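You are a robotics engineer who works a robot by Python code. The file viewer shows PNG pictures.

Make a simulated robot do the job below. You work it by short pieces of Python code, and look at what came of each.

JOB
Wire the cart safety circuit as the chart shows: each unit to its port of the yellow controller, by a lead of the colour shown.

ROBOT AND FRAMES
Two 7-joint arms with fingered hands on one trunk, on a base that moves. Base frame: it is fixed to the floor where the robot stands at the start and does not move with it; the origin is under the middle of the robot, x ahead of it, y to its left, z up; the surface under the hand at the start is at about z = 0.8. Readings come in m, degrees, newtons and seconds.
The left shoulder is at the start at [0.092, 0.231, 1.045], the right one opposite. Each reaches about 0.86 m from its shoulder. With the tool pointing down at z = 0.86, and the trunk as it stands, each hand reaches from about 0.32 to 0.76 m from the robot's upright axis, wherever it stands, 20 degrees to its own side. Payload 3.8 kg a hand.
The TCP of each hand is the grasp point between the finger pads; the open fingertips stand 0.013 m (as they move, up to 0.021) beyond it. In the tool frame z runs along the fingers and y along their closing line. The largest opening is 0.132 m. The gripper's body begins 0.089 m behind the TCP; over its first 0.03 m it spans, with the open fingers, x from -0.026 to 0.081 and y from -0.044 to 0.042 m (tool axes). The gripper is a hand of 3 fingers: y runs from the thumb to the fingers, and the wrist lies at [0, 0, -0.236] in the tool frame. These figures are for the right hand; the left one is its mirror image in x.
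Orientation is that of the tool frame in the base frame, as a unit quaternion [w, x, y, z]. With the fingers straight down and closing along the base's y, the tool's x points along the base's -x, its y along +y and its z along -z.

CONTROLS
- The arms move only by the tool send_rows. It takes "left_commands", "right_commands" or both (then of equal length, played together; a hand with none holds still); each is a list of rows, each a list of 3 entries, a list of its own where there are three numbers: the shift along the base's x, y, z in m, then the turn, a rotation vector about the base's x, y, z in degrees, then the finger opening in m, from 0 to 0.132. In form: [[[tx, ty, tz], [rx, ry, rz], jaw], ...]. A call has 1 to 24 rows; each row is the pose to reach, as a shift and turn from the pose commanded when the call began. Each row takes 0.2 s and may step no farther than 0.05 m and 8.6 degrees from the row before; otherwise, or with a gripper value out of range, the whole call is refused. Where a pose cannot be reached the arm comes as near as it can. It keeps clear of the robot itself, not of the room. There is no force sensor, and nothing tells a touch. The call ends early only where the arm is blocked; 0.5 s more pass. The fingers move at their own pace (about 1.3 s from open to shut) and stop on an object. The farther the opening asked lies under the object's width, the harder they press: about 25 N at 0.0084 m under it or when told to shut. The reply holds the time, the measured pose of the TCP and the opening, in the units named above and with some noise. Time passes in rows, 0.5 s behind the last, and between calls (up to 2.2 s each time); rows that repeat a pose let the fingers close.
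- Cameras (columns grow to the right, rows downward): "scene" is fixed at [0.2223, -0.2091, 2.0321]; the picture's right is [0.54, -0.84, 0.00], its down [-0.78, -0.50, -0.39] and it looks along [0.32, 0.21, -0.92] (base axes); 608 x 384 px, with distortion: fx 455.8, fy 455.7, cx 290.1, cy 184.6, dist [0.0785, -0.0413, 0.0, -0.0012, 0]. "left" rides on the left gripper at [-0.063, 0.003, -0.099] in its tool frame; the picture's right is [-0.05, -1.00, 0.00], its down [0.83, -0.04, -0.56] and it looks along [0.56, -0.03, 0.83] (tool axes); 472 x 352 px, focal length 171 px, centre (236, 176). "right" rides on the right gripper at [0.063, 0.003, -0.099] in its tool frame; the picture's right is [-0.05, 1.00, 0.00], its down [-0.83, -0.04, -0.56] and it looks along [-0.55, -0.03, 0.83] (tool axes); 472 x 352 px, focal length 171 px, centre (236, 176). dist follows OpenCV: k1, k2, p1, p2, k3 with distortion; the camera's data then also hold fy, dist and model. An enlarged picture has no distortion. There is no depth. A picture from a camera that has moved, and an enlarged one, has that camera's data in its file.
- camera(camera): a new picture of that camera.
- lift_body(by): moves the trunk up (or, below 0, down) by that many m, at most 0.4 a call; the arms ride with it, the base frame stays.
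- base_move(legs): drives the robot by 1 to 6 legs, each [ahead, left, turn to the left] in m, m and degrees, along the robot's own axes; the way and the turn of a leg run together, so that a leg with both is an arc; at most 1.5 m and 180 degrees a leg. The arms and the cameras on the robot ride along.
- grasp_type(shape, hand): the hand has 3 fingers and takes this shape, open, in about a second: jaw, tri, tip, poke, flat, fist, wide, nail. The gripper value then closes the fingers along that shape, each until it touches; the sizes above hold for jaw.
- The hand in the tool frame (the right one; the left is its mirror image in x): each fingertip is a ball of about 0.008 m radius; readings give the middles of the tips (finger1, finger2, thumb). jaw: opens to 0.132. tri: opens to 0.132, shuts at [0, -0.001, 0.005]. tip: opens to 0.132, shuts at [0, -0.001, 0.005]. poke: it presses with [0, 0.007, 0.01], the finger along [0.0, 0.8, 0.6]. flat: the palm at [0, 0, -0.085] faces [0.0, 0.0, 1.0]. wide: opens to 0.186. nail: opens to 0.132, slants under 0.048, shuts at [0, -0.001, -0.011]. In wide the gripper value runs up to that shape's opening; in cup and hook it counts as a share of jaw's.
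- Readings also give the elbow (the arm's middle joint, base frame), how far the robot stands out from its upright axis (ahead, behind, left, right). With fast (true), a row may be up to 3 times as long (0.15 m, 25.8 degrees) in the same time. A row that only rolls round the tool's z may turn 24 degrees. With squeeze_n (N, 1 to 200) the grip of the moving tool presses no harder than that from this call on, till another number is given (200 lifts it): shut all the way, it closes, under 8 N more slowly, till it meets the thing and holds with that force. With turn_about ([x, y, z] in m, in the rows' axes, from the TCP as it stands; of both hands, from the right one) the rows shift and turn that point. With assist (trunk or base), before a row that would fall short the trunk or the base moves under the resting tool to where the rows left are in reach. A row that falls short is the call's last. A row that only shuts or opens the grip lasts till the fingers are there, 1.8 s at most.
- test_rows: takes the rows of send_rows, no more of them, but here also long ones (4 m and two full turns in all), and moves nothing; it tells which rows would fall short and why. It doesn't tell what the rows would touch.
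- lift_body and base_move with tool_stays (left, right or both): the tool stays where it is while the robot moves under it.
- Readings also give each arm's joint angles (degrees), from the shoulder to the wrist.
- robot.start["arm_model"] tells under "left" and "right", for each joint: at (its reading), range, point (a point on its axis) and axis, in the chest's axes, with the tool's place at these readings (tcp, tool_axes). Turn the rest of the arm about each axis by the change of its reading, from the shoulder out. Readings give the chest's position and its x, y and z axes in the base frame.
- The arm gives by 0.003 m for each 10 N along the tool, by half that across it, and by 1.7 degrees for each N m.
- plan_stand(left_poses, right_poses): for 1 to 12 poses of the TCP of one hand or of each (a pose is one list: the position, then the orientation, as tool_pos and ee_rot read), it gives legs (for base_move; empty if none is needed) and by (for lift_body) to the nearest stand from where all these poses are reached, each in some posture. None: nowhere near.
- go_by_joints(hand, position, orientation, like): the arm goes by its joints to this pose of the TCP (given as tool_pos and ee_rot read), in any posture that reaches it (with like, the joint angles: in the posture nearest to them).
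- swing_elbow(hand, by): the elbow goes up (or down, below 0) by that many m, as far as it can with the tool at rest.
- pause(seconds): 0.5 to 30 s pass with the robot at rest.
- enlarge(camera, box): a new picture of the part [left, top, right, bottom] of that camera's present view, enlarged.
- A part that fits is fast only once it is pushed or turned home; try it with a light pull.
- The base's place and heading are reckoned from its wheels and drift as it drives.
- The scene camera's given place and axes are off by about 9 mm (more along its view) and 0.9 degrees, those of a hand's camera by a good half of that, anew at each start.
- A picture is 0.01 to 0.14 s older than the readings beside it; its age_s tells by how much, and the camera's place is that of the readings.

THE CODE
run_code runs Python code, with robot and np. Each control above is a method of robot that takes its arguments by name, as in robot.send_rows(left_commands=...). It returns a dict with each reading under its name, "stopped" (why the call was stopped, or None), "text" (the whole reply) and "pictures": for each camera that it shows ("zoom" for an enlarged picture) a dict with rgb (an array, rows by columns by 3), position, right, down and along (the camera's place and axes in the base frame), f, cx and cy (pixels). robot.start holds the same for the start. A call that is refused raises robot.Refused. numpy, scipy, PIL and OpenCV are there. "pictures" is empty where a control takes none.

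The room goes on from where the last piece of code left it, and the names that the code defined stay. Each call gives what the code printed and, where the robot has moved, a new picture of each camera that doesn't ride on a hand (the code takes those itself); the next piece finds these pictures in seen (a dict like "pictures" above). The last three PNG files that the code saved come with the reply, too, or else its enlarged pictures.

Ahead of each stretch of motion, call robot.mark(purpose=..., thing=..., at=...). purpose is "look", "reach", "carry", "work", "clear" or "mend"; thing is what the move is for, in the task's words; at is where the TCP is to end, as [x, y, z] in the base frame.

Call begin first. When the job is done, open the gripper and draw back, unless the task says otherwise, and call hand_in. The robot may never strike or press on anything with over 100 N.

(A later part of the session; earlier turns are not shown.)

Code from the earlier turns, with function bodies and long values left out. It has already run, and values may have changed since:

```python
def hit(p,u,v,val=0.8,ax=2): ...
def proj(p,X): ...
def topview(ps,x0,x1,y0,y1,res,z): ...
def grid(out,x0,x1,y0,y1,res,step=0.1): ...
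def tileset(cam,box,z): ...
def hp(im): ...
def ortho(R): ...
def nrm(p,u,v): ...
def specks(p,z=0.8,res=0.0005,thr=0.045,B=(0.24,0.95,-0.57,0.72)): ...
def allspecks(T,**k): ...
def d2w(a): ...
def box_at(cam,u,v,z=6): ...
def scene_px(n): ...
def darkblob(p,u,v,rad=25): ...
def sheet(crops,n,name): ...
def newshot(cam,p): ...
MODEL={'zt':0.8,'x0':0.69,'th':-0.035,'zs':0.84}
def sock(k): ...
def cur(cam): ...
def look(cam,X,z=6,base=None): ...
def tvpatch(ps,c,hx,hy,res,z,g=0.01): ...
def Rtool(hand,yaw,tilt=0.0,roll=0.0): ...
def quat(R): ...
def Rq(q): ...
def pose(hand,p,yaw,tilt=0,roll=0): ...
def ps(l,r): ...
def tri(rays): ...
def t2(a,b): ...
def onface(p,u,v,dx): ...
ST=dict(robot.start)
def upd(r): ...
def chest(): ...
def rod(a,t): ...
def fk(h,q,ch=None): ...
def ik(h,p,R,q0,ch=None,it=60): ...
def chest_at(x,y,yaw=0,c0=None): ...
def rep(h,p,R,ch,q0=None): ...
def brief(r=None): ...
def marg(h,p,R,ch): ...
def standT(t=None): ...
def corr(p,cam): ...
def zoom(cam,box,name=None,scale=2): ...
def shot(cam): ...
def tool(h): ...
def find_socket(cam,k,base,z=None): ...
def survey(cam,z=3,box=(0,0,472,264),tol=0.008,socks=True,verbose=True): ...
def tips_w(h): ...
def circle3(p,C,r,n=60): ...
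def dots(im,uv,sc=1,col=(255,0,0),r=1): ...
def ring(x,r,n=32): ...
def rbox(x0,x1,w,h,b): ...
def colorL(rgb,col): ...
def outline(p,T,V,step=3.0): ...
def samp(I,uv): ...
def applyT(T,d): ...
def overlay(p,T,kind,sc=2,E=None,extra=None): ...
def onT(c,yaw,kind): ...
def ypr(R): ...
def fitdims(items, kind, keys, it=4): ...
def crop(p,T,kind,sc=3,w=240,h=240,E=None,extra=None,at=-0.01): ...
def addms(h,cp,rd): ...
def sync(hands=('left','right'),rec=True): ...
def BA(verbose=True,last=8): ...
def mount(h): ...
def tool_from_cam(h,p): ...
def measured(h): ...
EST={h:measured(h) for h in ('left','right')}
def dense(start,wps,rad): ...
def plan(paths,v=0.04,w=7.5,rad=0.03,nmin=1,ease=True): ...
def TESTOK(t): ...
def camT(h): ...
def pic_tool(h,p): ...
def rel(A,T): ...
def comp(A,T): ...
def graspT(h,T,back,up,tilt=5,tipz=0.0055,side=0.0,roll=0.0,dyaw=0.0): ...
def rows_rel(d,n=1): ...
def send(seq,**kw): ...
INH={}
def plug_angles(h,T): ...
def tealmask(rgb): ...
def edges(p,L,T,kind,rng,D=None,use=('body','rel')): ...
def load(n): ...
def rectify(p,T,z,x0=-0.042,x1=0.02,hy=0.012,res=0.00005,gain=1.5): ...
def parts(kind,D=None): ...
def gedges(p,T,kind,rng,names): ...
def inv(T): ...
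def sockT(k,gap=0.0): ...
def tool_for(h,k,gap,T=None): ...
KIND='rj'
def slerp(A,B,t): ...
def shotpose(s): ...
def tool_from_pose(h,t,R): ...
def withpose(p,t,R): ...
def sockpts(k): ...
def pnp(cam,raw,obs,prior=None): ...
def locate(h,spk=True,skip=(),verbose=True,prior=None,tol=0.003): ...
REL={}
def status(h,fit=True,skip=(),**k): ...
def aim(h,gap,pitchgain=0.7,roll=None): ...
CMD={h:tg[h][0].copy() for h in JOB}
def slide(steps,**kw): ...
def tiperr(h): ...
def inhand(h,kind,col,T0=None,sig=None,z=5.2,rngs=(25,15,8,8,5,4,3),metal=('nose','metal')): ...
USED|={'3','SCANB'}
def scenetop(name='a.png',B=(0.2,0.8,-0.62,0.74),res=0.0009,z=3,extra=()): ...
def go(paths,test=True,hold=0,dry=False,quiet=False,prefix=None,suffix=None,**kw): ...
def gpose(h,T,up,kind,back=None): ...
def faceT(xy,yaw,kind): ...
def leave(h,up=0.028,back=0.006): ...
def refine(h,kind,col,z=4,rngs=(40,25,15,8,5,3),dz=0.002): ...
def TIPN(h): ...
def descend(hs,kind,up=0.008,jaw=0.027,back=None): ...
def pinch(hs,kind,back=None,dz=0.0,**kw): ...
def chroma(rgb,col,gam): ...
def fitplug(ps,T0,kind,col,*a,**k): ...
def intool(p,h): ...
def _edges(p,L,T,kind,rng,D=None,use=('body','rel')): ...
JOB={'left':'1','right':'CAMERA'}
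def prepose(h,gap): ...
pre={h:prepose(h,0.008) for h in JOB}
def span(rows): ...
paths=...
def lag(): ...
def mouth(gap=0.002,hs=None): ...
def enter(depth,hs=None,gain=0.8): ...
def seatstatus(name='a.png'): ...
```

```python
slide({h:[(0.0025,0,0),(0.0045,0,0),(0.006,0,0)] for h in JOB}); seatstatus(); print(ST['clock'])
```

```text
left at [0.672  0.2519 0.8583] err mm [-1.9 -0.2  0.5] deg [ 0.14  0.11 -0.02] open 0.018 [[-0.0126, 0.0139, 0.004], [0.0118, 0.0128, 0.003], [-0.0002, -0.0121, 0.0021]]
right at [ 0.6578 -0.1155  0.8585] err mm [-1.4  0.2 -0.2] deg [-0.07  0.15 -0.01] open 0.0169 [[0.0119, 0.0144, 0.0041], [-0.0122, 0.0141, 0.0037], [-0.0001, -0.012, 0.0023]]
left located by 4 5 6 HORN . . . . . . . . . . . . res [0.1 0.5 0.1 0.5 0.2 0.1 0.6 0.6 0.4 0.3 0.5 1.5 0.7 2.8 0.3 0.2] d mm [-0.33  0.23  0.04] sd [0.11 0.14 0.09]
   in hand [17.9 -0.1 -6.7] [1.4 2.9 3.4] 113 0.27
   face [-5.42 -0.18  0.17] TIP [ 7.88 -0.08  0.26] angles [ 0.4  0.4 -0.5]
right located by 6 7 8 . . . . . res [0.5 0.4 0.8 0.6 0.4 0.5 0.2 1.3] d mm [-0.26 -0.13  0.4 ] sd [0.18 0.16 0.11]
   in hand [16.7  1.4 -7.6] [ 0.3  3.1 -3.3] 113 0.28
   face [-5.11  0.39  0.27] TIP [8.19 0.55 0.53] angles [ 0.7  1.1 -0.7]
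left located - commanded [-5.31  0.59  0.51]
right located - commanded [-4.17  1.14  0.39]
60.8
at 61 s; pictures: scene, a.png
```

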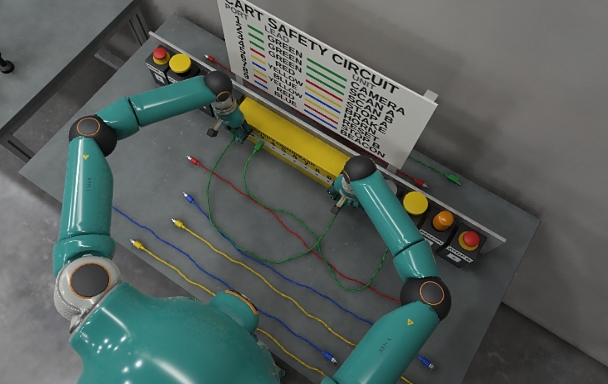

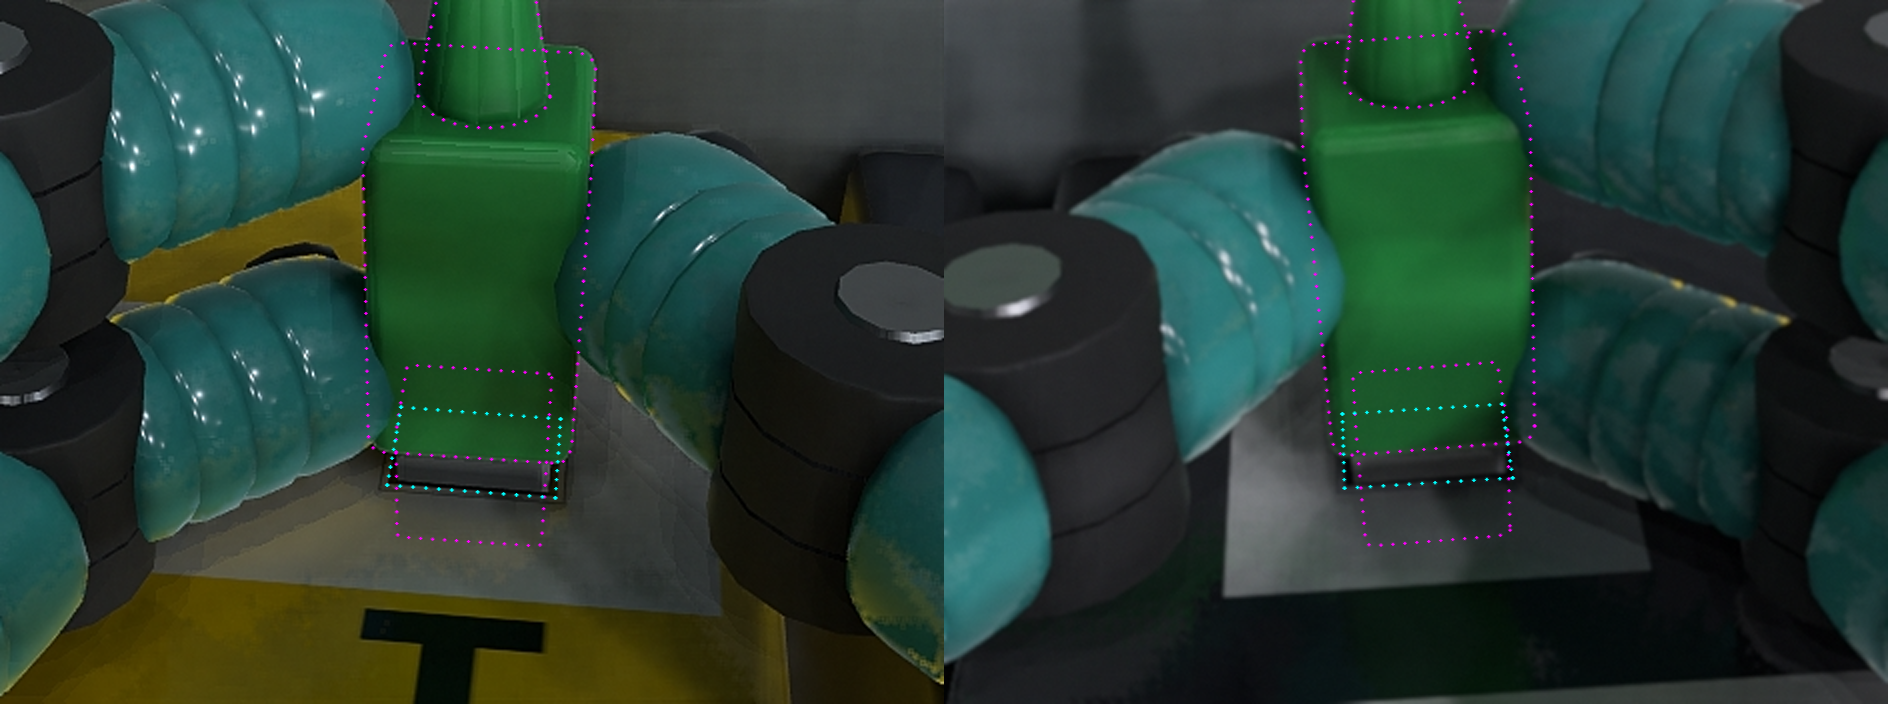

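```python
slide({h:[(0.0015,0,0),(0.0025,0,0)] for h in JOB}); seatstatus(); print(ST['clock'])
```

```text
left at [0.6732 0.252  0.8585] err mm [-1.2  0.2  0.2] deg [ 0.05  0.1  -0.07] open 0.018 [[-0.0126, 0.0139, 0.004], [0.0118, 0.0128, 0.003], [-0.0002, -0.0121, 0.0021]]
right at [ 0.658  -0.1145  0.8594] err mm [-2.   0.9  0.4] deg [-0.02  0.23  0.12] open 0.0168 [[0.0119, 0.0144, 0.0041], [-0.0122, 0.0141, 0.0037], [-0.0001, -0.012, 0.0023]]
left located by 4 5 6 HORN . . . . . . . . . . . . res [0.1 0.5 0.4 0.3 0.4 0.4 0.4 0.5 0.2 0.5 0.4 1.6 0.5 0.9 0.7 0.3] d mm [-0.15 -0.02  0.01] sd [0.11 0.14 0.08]
   in hand [17.6 -0.2 -6.7] [1.1 2.9 3.4] 111 0.28
   face [-4.83 -0.11  0.56] TIP [ 8.47 -0.1   0.61] angles [ 0.1  0.2 -0.5]
right located by 6 7 8 . . . . . res [0.4 0.1 0.6 0.6 0.8 0.3 0.5 0.6] d mm [ 0.89 -0.83 -0.43] sd [0.18 0.16 0.1 ]
   in hand [16.4  1.3 -7.4] [ 0.   3.1 -3.3] 110 0.36
   face [-4.32  0.4   0.57] TIP [8.98 0.5  0.8 ] angles [ 0.5  1.  -0.7]
left located - commanded [-6.89  0.78  0.89]
right located - commanded [-5.53  1.24  0.58]
61.3
at 61 s; pictures: scene, a.png
```

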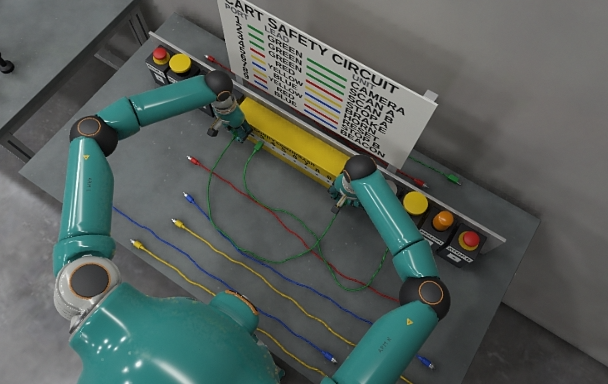

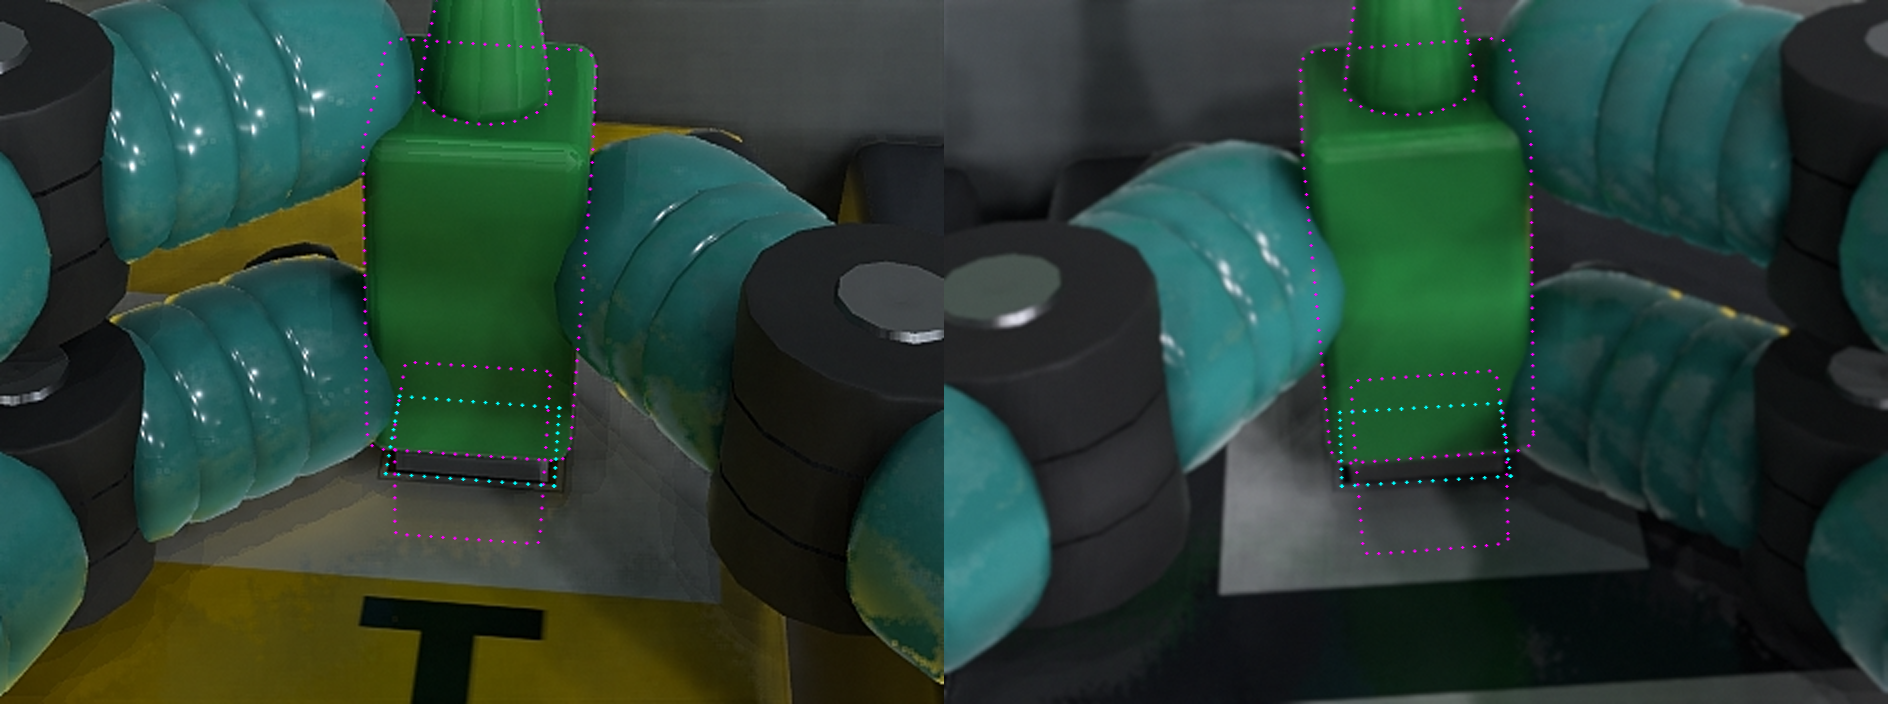

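```python
slide({h:[(0.0015,0,0),(0.0025,0,0)] for h in JOB}); seatstatus(); print(ST['clock'])
```

```text
left at [0.6767 0.2517 0.8581] err mm [ 1.4 -0.3 -0.6] deg [-0.   -0.03 -0.1 ] open 0.018 [[-0.0126, 0.0139, 0.004], [0.0118, 0.0128, 0.003], [-0.0002, -0.0121, 0.0021]]
right at [ 0.6603 -0.1151  0.8593] err mm [-0.9  0.3  0.1] deg [0.   0.14 0.02] open 0.0168 [[0.0119, 0.0144, 0.0041], [-0.0122, 0.0141, 0.0037], [-0.0001, -0.012, 0.0023]]
left located by 4 5 6 HORN . . . . . . . . . . . . res [0.2 0.5 0.4 0.2 0.2 0.2 0.1 0.5 0.5 0.2 1.1 2.8 0.2 1.2 1.3 0.2] d mm [-0.49 -0.04 -0.72] sd [0.11 0.13 0.08]
   in hand [17.8 -0.3 -6.6] [0.9 2.9 3.2] 113 0.38
   face [-1.42 -0.05  0.13] TIP [11.88 -0.1   0.18] angles [-0.2  0.2 -0.6]
right located by 6 7 8 . . . . res [0.5 0.4 0.8 0.1 0.3 0.5 0.7] d mm [ 1.5  -0.87 -0.33] sd [0.18 0.16 0.11]
   in hand [16.3  1.3 -7.3] [ 0.   3.1 -3. ] 111 0.43
   face [-2.04  0.47  0.7 ] TIP [11.26  0.6   0.91] angles [ 0.5  0.9 -0.5]
left located - commanded [-6.17  0.91  0.39]
right located - commanded [-5.61  1.26  0.58]
62.1
at 62 s; pictures: scene, a.png
```

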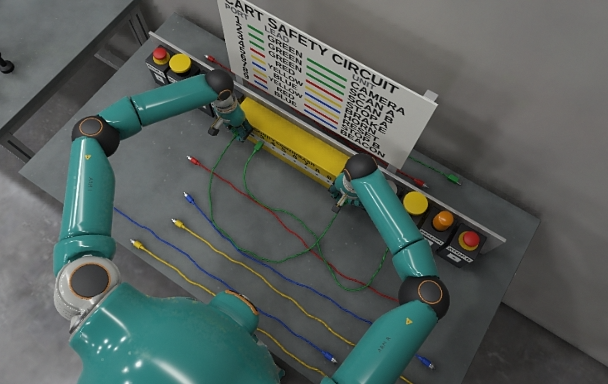

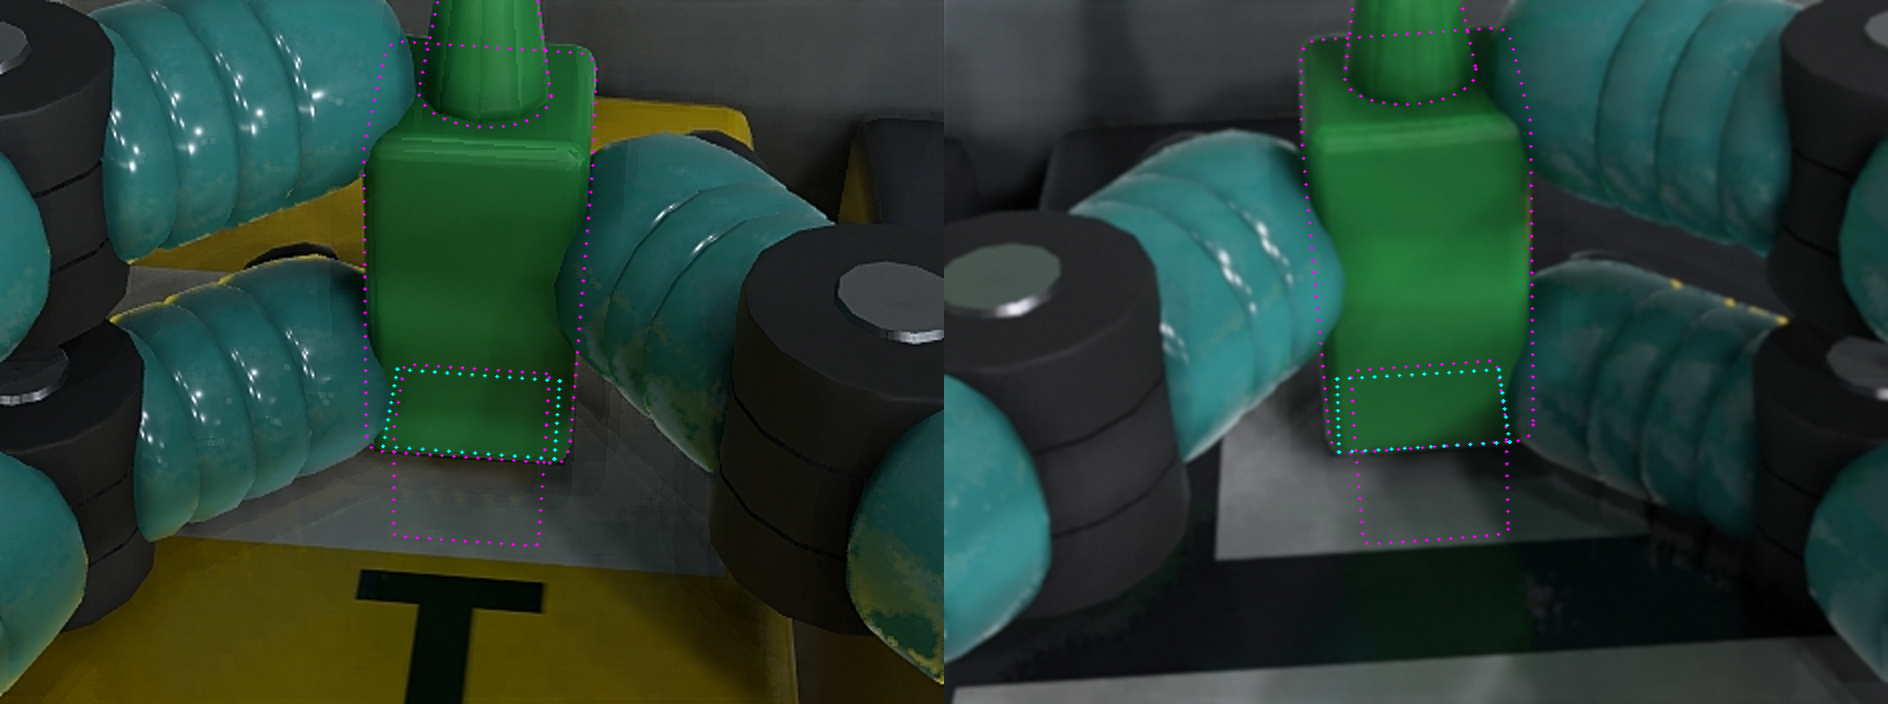

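```python
slide({'left':[(0.0012,0,0),(0.0022,0,0)],'right':[(0.0015,0,0),(0.0028,0,0)]}); seatstatus(); print(ST['clock'])
```

```text
left at [0.6771 0.2508 0.8585] err mm [-1.2 -1.1  0.3] deg [ 0.13 -0.05 -0.02] open 0.018 [[-0.0126, 0.0139, 0.004], [0.0118, 0.0128, 0.003], [-0.0002, -0.0121, 0.0021]]
right at [ 0.661  -0.1154  0.8591] err mm [-2.8  0.1 -0.1] deg [0.14 0.   0.06] open 0.0168 [[0.0119, 0.0144, 0.0041], [-0.0122, 0.0127, 0.0037], [-0.0001, -0.012, 0.0023]]
left located by 4 5 HORN . . . . . . . . . . . . . res [0.4 0.5 0.6 0.1 0.5 0.4 0.3 0.8 0.4 1.9 0.8 0.8 0.6 3.2 0.3 1.7] d mm [-0.38  0.83 -0.32] sd [0.11 0.16 0.08]
   in hand [17.7 -0.1 -6.5] [1.2 3.  3.3] 114 0.38
   face [-0.79 -0.24  0.08] TIP [12.51 -0.2   0.13] angles [ 0.2  0.2 -0.4]
right located by 6 7 8 . . . . . res [0.4 0.2 0.7 0.8 0.1 4.8 0.2 0.6] d mm [1.04 0.36 0.02] sd [0.18 0.16 0.11]
   in hand [16.2  1.1 -7.2] [-0.4  3.1 -3.2] 110 0.39
   face [-1.62  0.43  0.78] TIP [11.68  0.45  1.01] angles [ 0.1  1.  -0.4]
left located - commanded [-7.67  0.55  0.27]
right located - commanded [-7.92  1.44  0.52]
62.9
at 63 s; pictures: scene, a.png
```

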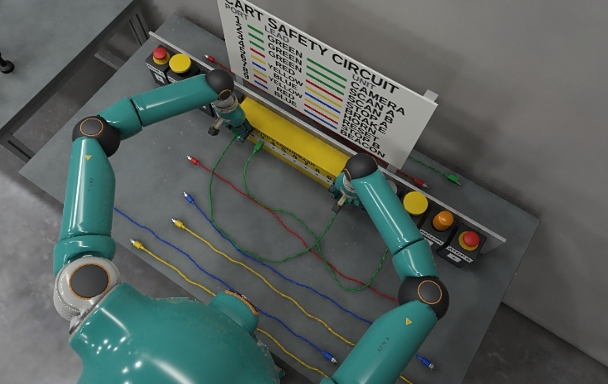

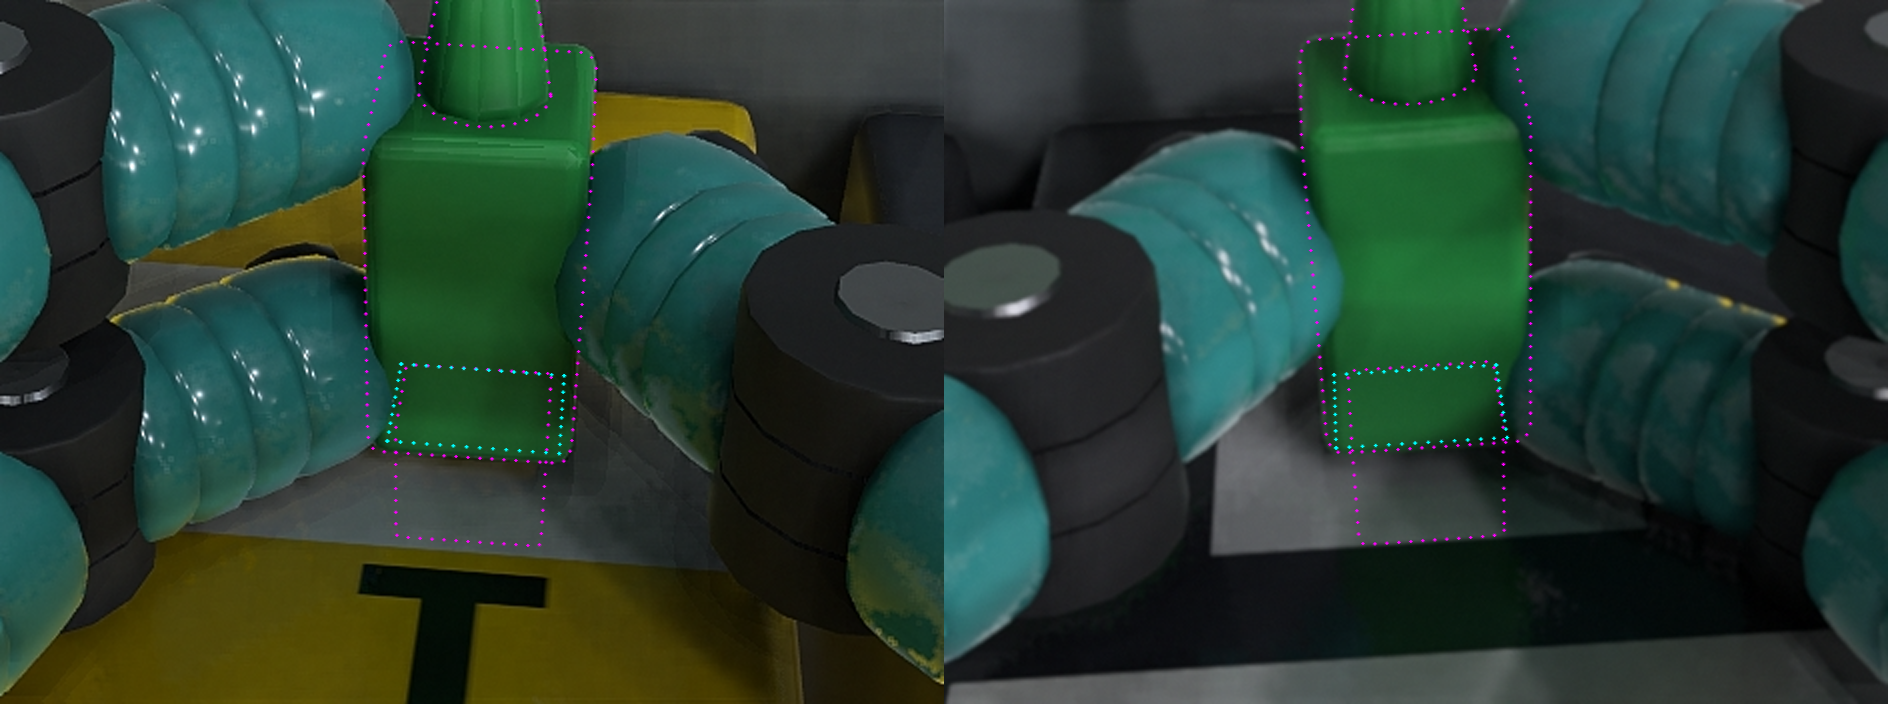

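```python
robot.mark(purpose='work',thing='grip the green plugs farther back and press them home',at=EST['left'][0].tolist())
st={}
for h,u,b in (('left',-0.006,-0.0035),('right',-0.0068,-0.0045)):
    st[h]=[(u,0,0,0),(u,0,0,0.021),(u+b,0,-0.001,0.021),(u+b,0,-0.001,0.021),(u+b,0,-0.001,0.0)]
slide(st)
for h,b in (('left',0.0035),('right',0.0045)): INH[h]=applyT(INH[h],np.array([b,0,0.001,0,0,0]))
seatstatus(); print(ST['clock'])
```

```text
left at [0.6726 0.2505 0.8565] err mm [ 5.3 -1.6 -0.5] deg [-0.12 -0.33  0.05] open 0.0158 [[-0.012, 0.012, 0.006], [0.0117, 0.0174, 0.0048], [0.0002, -0.0187, 0.0035]]
right at [ 0.6585 -0.1149  0.8561] err mm [ 8.2 -0.1 -2. ] deg [ 0.14 -0.28 -0.4 ] open 0.0142 [[0.0128, 0.0119, 0.0044], [-0.0123, 0.0152, 0.0049], [0.0, -0.0164, 0.0031]]
left located by 4 5 6 HORN . . . . . . . . . . . . res [0.3 0.6 0.2 0.3 0.2 0.1 0.4 1.  0.5 0.1 0.7 2.5 0.4 1.  1.1 0.4] d mm [ 0.27  1.39 -0.09] sd [0.11 0.14 0.08]
   in hand [22.   0.5 -5.3] [0.8 3.  4.5] 106 0.48
   face [-0.3   0.16 -0.14] TIP [13.    0.12 -0.02] angles [-0.2  0.5  0.7]
right located by 6 7 8 . . . . . res [0.5 0.3 0.7 0.7 0.4 0.1 1.  1. ] d mm [-1.14 -0.2   0.99] sd [0.17 0.16 0.11]
   in hand [21.2  0.8 -5.8] [ 1.7  3.  -4.6] 112 0.31
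   face [-0.28  0.01 -0.94] TIP [13.01  0.46 -0.67] angles [ 1.9  1.2 -1.7]
left located - commanded [-2.02  0.34 -0.06]
right located - commanded [-0.42  1.37 -1.48]
64.6
at 65 s; pictures: scene, a.png
```

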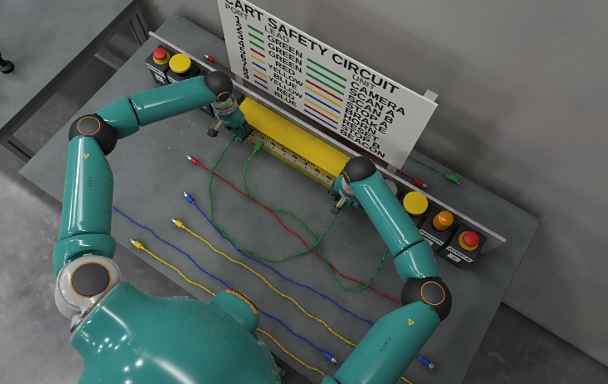

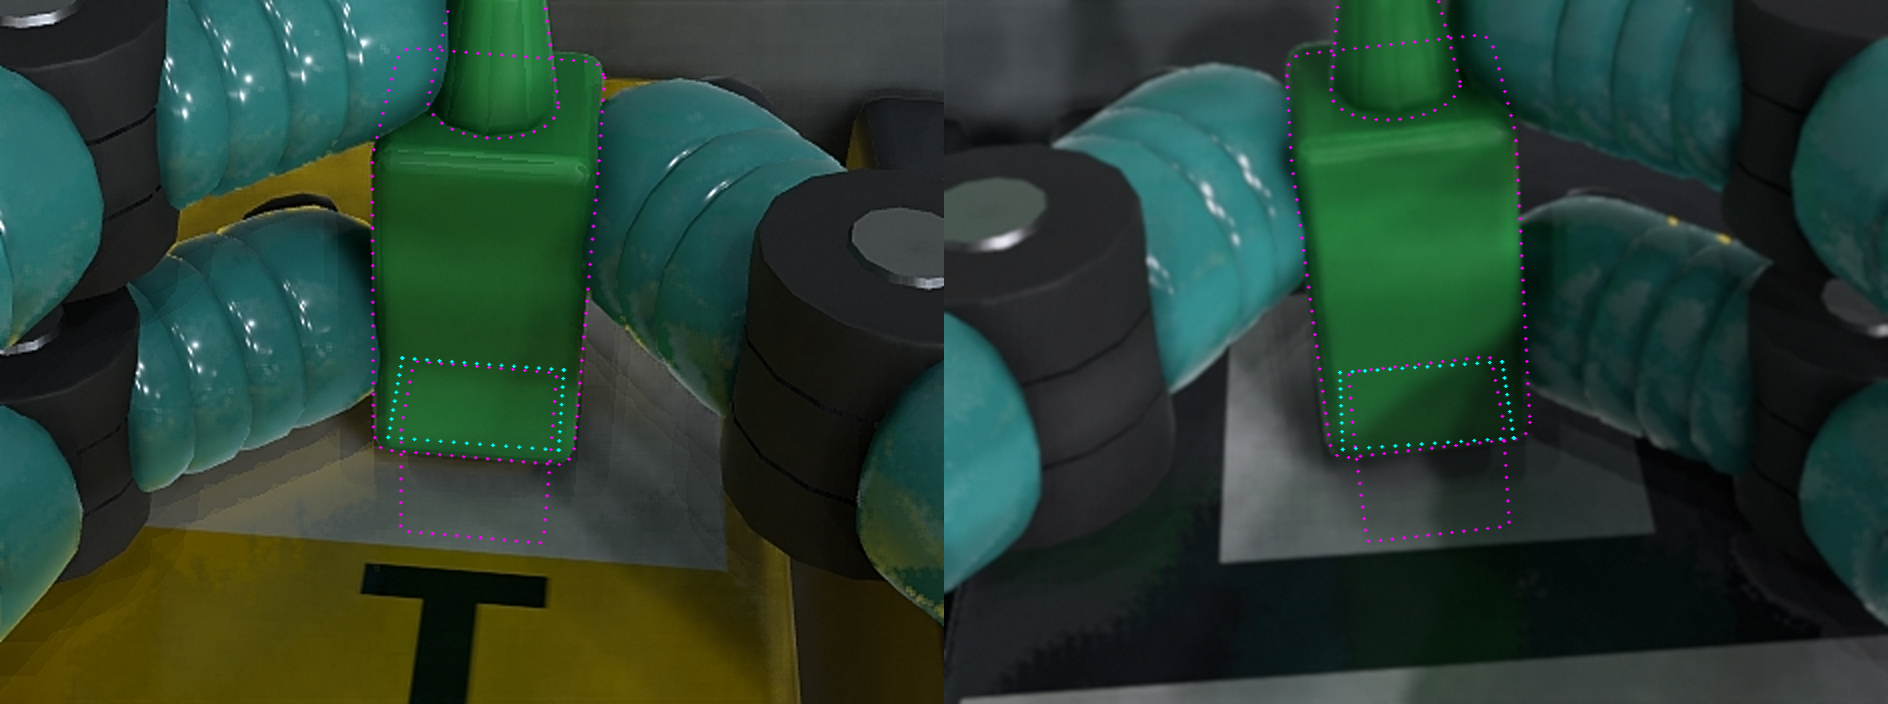

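```python
slide({h:[(0,0,0),(0.002,0,0),(0.004,0,0),(0.006,0,0),(0.0075,0,0)] for h in JOB}); seatstatus(); print(ST['clock'])
```

```text
left at [0.6744 0.2511 0.8565] err mm [-6.  -0.2 -0.2] deg [ 0.18  0.24 -0.24] open 0.0146 [[-0.0127, 0.0112, 0.004], [0.012, 0.0129, 0.0043], [-0.0007, -0.0122, 0.0018]]
right at [ 0.6595 -0.1146  0.8567] err mm [-5.8  0.9  0.6] deg [-0.06  0.21  0.15] open 0.0136 [[0.0118, 0.0114, 0.0046], [-0.0126, 0.0129, 0.0037], [-0.0003, -0.0128, 0.0023]]
left located by 4 5 6 HORN . . . . . . . . . . . . res [0.2 0.7 0.2 0.2 0.2 0.2 0.2 0.3 0.2 2.  0.4 0.6 1.1 1.7 0.8 0.6] d mm [-0.62 -0.1  -0.28] sd [0.11 0.13 0.08]
   in hand [21.5  0.5 -5.1] [2.5 3.1 4.8] 104 0.24
   face [ 0.51  0.02 -0.35] TIP [13.81  0.33 -0.3 ] angles [1.3 0.2 1.1]
right located by 6 7 8 . . . . res [0.6 0.3 0.6 0.5 0.3 0.4 0.6] d mm [ 0.31 -0.4  -0.16] sd [0.17 0.16 0.11]
   in hand [20.4  0.7 -5.7] [ 0.6  3.1 -4.6] 108 0.34
   face [ 0.38  0.15 -0.12] TIP [13.68  0.38  0.11] angles [ 1.   1.  -1.7]
left located - commanded [-8.26  0.18 -0.3 ]
right located - commanded [-6.35  1.64 -0.63]
66.3
at 66 s; pictures: scene, a.png
```

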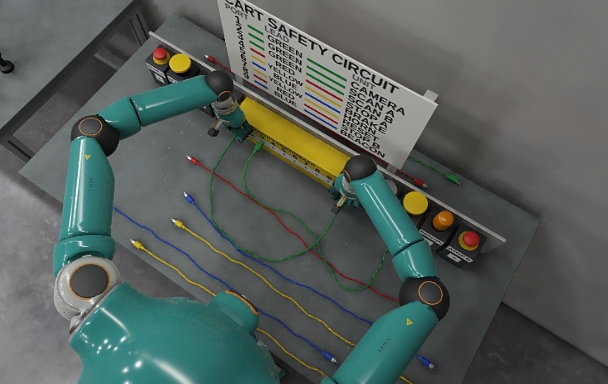

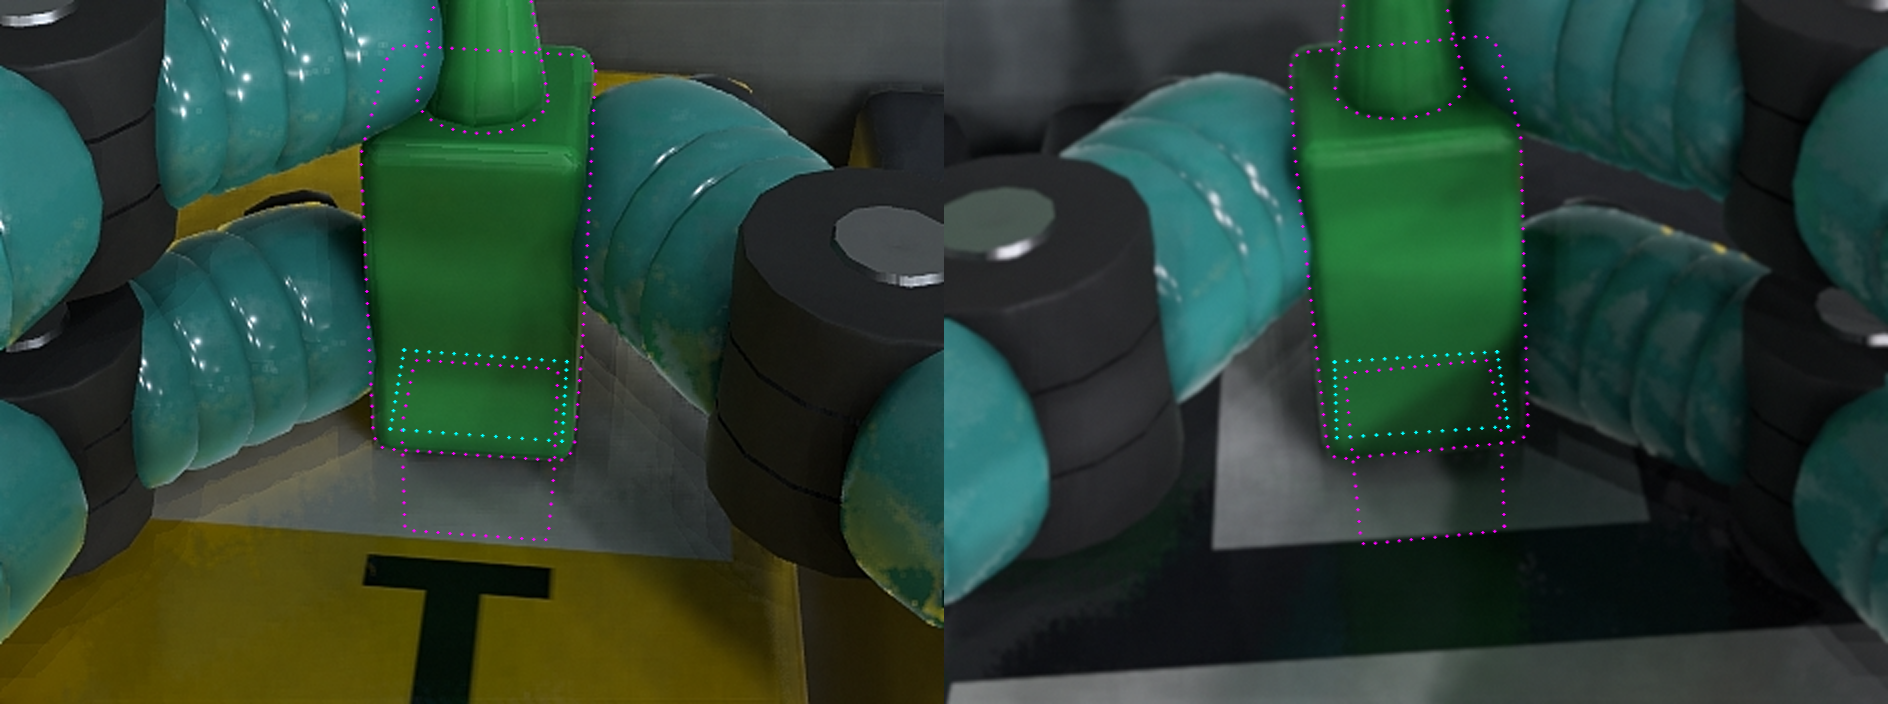

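```python
robot.mark(purpose='work',thing='light pull on the green plugs',at=(EST['left'][0]+[-0.001,0,0]).tolist())
slide({'left':[(-0.005,0,0),(-0.0085,0,0),(-0.0095,0,0)],'right':[(-0.0045,0,0),(-0.0078,0,0),(-0.0087,0,0)]}); seatstatus(); print(ST['clock'])
for h in JOB: print(h,'depth index',round((REL[h][0][0]+0.85*REL[h][0][2])*1e3,2))
```

```text
left at [0.6737 0.2512 0.8568] err mm [ 9.1 -0.6  0.4] deg [-0.13 -0.58  0.02] open 0.0144 [[-0.0114, 0.0097, 0.0029], [0.012, 0.0129, 0.0043], [-0.0007, -0.0122, 0.0018]]
right at [ 0.6582 -0.1149  0.8568] err mm [ 7.5 -0.3 -0.2] deg [ 0.17 -0.4  -0.1 ] open 0.013 [[0.0118, 0.0114, 0.0046], [-0.0126, 0.0129, 0.0037], [-0.0003, -0.0128, 0.0023]]
left located by 4 5 6 HORN . . . . . . . . . . . . res [0.  0.5 0.3 0.1 0.4 0.3 0.3 0.9 0.2 0.2 2.3 0.1 0.3 0.7 0.4 0.3] d mm [-0.17 -0.06 -0.29] sd [0.11 0.13 0.08]
   in hand [21.5  0.1 -4.7] [1.7 3.1 3.6] 102 0.3
   face [-0.21 -0.12  0.52] TIP [13.08  0.03  0.68] angles [ 0.6  0.7 -0.3]
right located by 6 7 8 . . . . . res [0.5 0.4 0.7 1.1 0.2 0.1 1.3 0.6] d mm [0.74 0.06 0.59] sd [0.17 0.16 0.11]
   in hand [21.4  1.2 -5.7] [ 0.5  3.1 -4.7] 103 0.26
   face [0.41 0.18 0.02] TIP [13.71  0.34  0.35] angles [ 0.7  1.4 -1.7]
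left located - commanded [ 0.45  0.45 -0.11]
right located - commanded [ 1.33  1.17 -0.66]
67.2
left depth index 0.23
right depth index 0.43
at 67 s; pictures: scene, a.png
```

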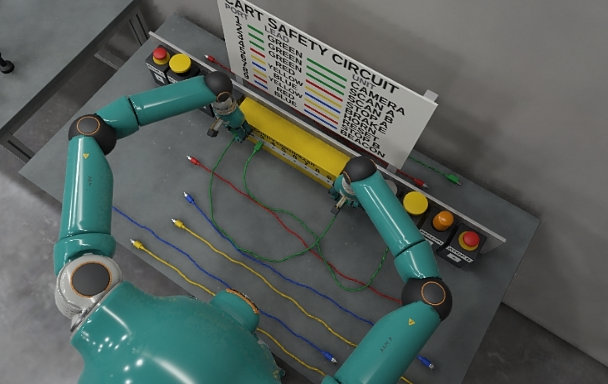

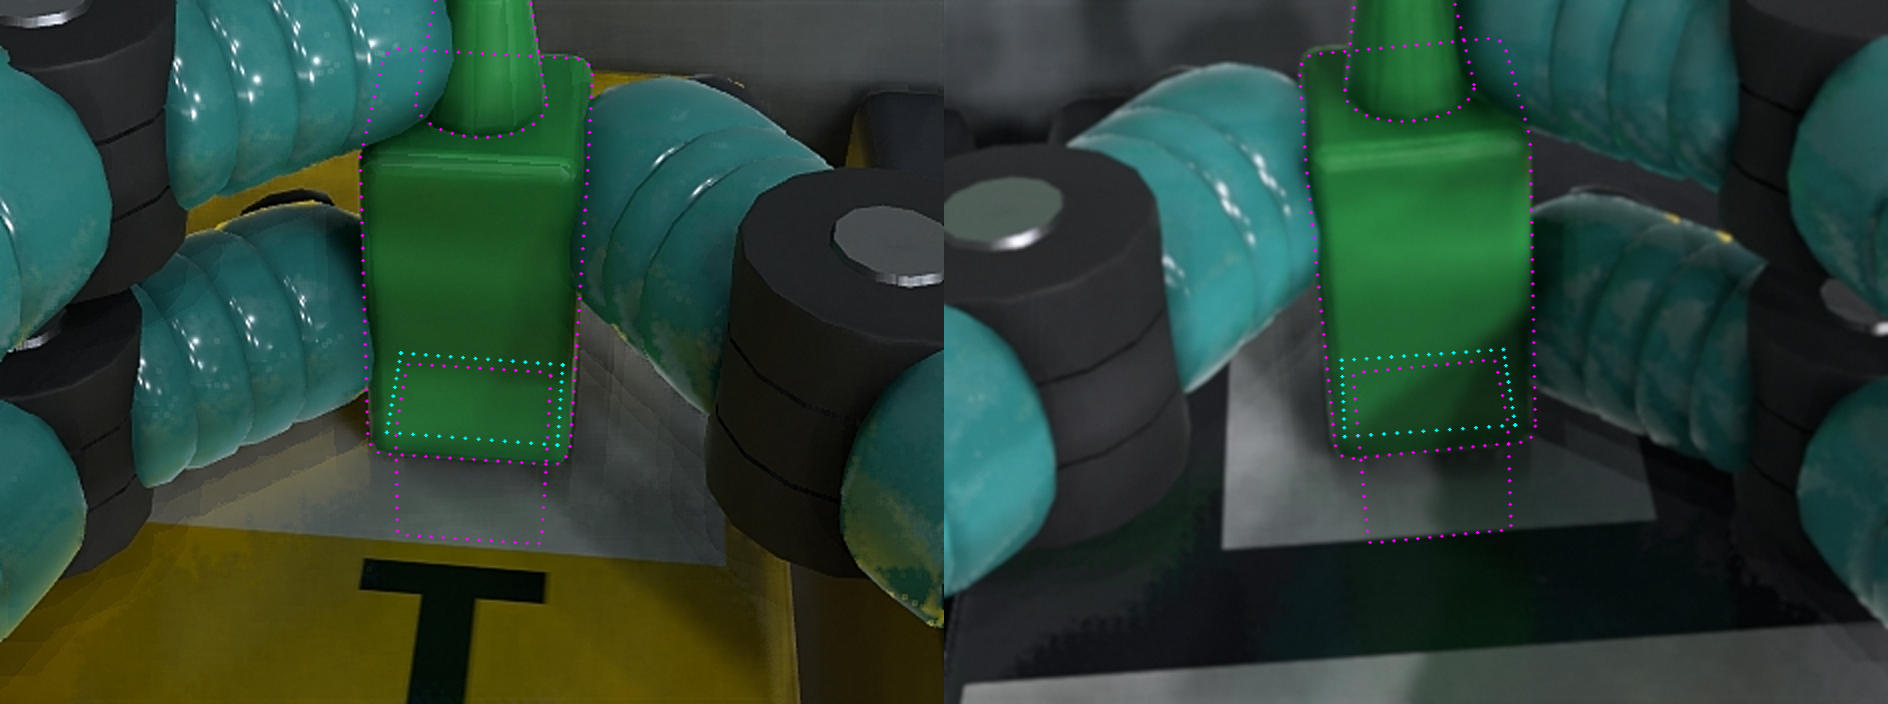

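```python
USED|={'1','CAMERA'}
JOB={'left':'3','right':'SCANB'}
SEATED={h:(np.array(INH[h][0]),INH[h][1]) for h in JOB}
tg={}
for h,gap,old in (('left',0.005,'1'),('right',0.0042,'CAMERA')):
    tg[h]=(EST[h][0]+sockT(JOB[h],gap)[0]-sock(old),EST[h][1])
paths={h:[(EST[h][0]+[-0.006,0,0.028],EST[h][1],0.027),(tg[h][0]+[-0.002,0,0.028],tg[h][1],0.027),(tg[h][0],tg[h][1],0.027)] for h in JOB}
u=np.array([0.002,0,0]); prefix={h:[(u,0.0),(u,0.025)] for h in JOB}
robot.mark(purpose='mend',thing='press the first green lead home in port 3 and SCAN B',at=tg['left'][0].tolist())
go(paths,prefix=prefix,v=0.025,rad=0.012)
def seatstatus(name='a.png',rngs=(12,8,5,4,3),dz=0.0006):
    ims=[]
    for h in JOB:
        ims.append(status(h,skip=JOB.values(),sig=[0.003,0.003,dz,0.03 if KIND=='rj' else 1e-4,0.002,0.05],metal=(),rngs=rngs))
        print('   DEPTH INDEX',round((REL[h][0][0]+0.85*REL[h][0][2])*1e3,2))
    sheet(ims,2,name); lag()
seatstatus(rngs=(25,15,8,5,4,3),dz=0.002)
```

```text
left 13 rows; at [0.6649 0.179  0.8567] err mm [-0.2  1.1  0.1] deg [ 0.18 -0.05  0.06] open 0.0262
right 13 rows; at [ 0.6479 -0.2731  0.8566] err mm [ 0.5 -1.9 -0.4] deg [-0.1   0.16 -0.13] open 0.0277
left located by 7 8 RESET . . . . . . . . res [0.1 0.2 0.1 0.6 0.4 0.3 2.3 1.6 0.1 4.1 1.2] d mm [-0.78 -0.72 -0.52] sd [0.12 0.2  0.1 ]
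   in hand [22.1 -0.3 -5.2] [0.8 3.  3.1] 194 0.34
   face [-5.46 -0.    0.21] TIP [ 7.84 -0.04  0.37] angles [-0.2  0.7 -0.8]
   DEPTH INDEX -5.28
right located by STOPB . . . . . . res [0.3 0.6 0.4 5.7 3.7 1.8 1. ] d mm [0.05 0.37 0.69] sd [0.18 0.24 0.12]
   in hand [21.5  2.4 -7.2] [ 2.1  3.  -3.2] 199 0.39
   face [-3.2  -0.35 -1.26] TIP [10.09  0.15 -0.96] angles [ 2.2  1.3 -0.2]
   DEPTH INDEX -4.27
left located - commanded [-0.81  0.47  0.28]
right located - commanded [ 0.5  -1.77  0.25]
at 71 s; pictures: scene, a.png
```

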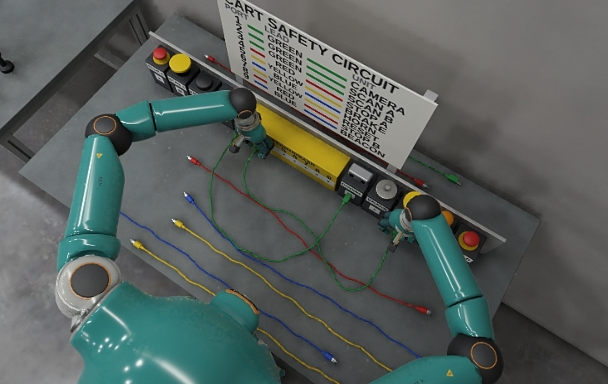

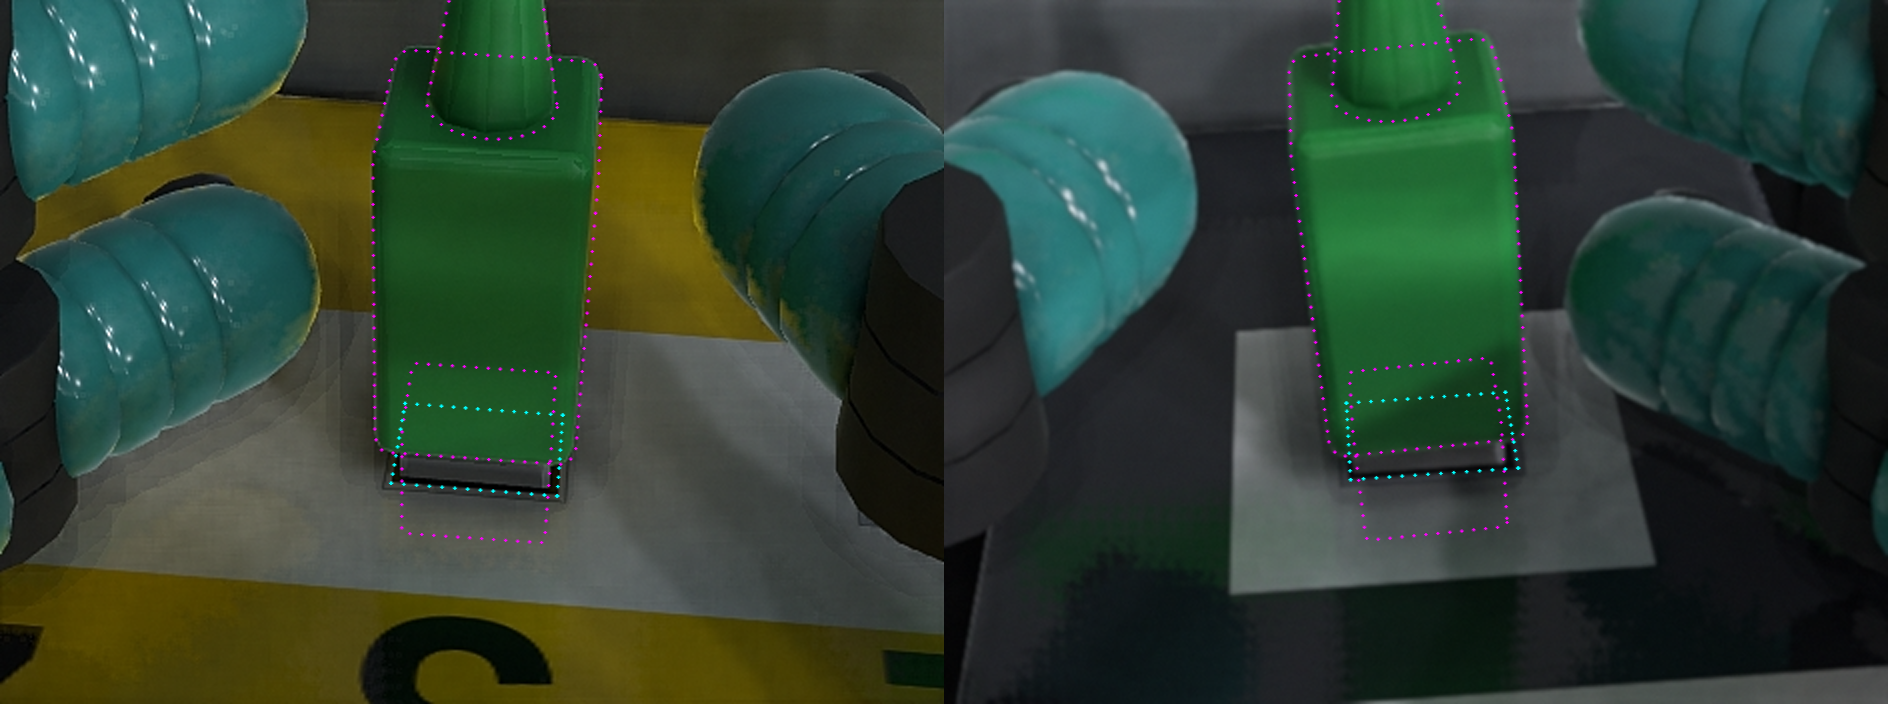

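```python
st={}
for h,dy,dz,D in (('left',-0.0003,-0.0005,0.0128),('right',0.0013,-0.001,0.0118)):
    st[h]=[(0,dy,dz,0.021),(0,dy,dz,0.0),(0,dy,dz,0.0),(0,dy,dz,0.0)]+[(x,dy,dz,0.0) for x in np.linspace(0,D,6)[1:]]
slide(st); seatstatus(rngs=(20,12,8,5,4,3),dz=0.001); print(ST['clock'])
```

```text
left at [0.6702 0.1783 0.8553] err mm [-7.   0.7 -1.2] deg [ 0.07  0.47 -0.23] open 0.0092 [[-0.0107, 0.0107, 0.0047], [0.0115, 0.0128, 0.0052], [-0.0001, -0.0113, 0.0028]]
right at [ 0.6513 -0.2708  0.8557] err mm [-8.3  1.4 -0.5] deg [-0.11  0.51  0.15] open 0.0109 [[0.0119, 0.0115, 0.0052], [-0.0124, 0.012, 0.0049], [-0.0009, -0.0127, 0.0028]]
left located by 6 7 8 RESET . . . . . . . . res [0.6 0.  0.5 0.1 0.7 0.1 2.6 0.2 0.  4.9 1.2 0.4] d mm [0.34 0.39 0.68] sd [0.12 0.16 0.09]
   in hand [20.8  0.  -4. ] [1.6 3.  2.3] 104 0.53
   face [-0.88 -0.29  0.86] TIP [12.42 -0.19  0.92] angles [ 0.5  0.3 -1.5]
   DEPTH INDEX -0.16
right located by STOPB . . . . . . res [0.1 1.4 1.  0.9 1.8 5.2 1.5] d mm [ 0.66  0.2  -0.07] sd [0.17 0.22 0.11]
   in hand [21.2  0.8 -5.1] [-2.1  3.2 -3.2] 102 0.27
   face [ 0.51  0.55 -0.84] TIP [13.81  0.13 -0.66] angles [-1.8  0.8 -0.5]
   DEPTH INDEX -0.2
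left located - commanded [-7.73  0.17  0.29]
right located - commanded [-7.29 -0.49 -0.26]
73.9
at 74 s; pictures: scene, a.png
```

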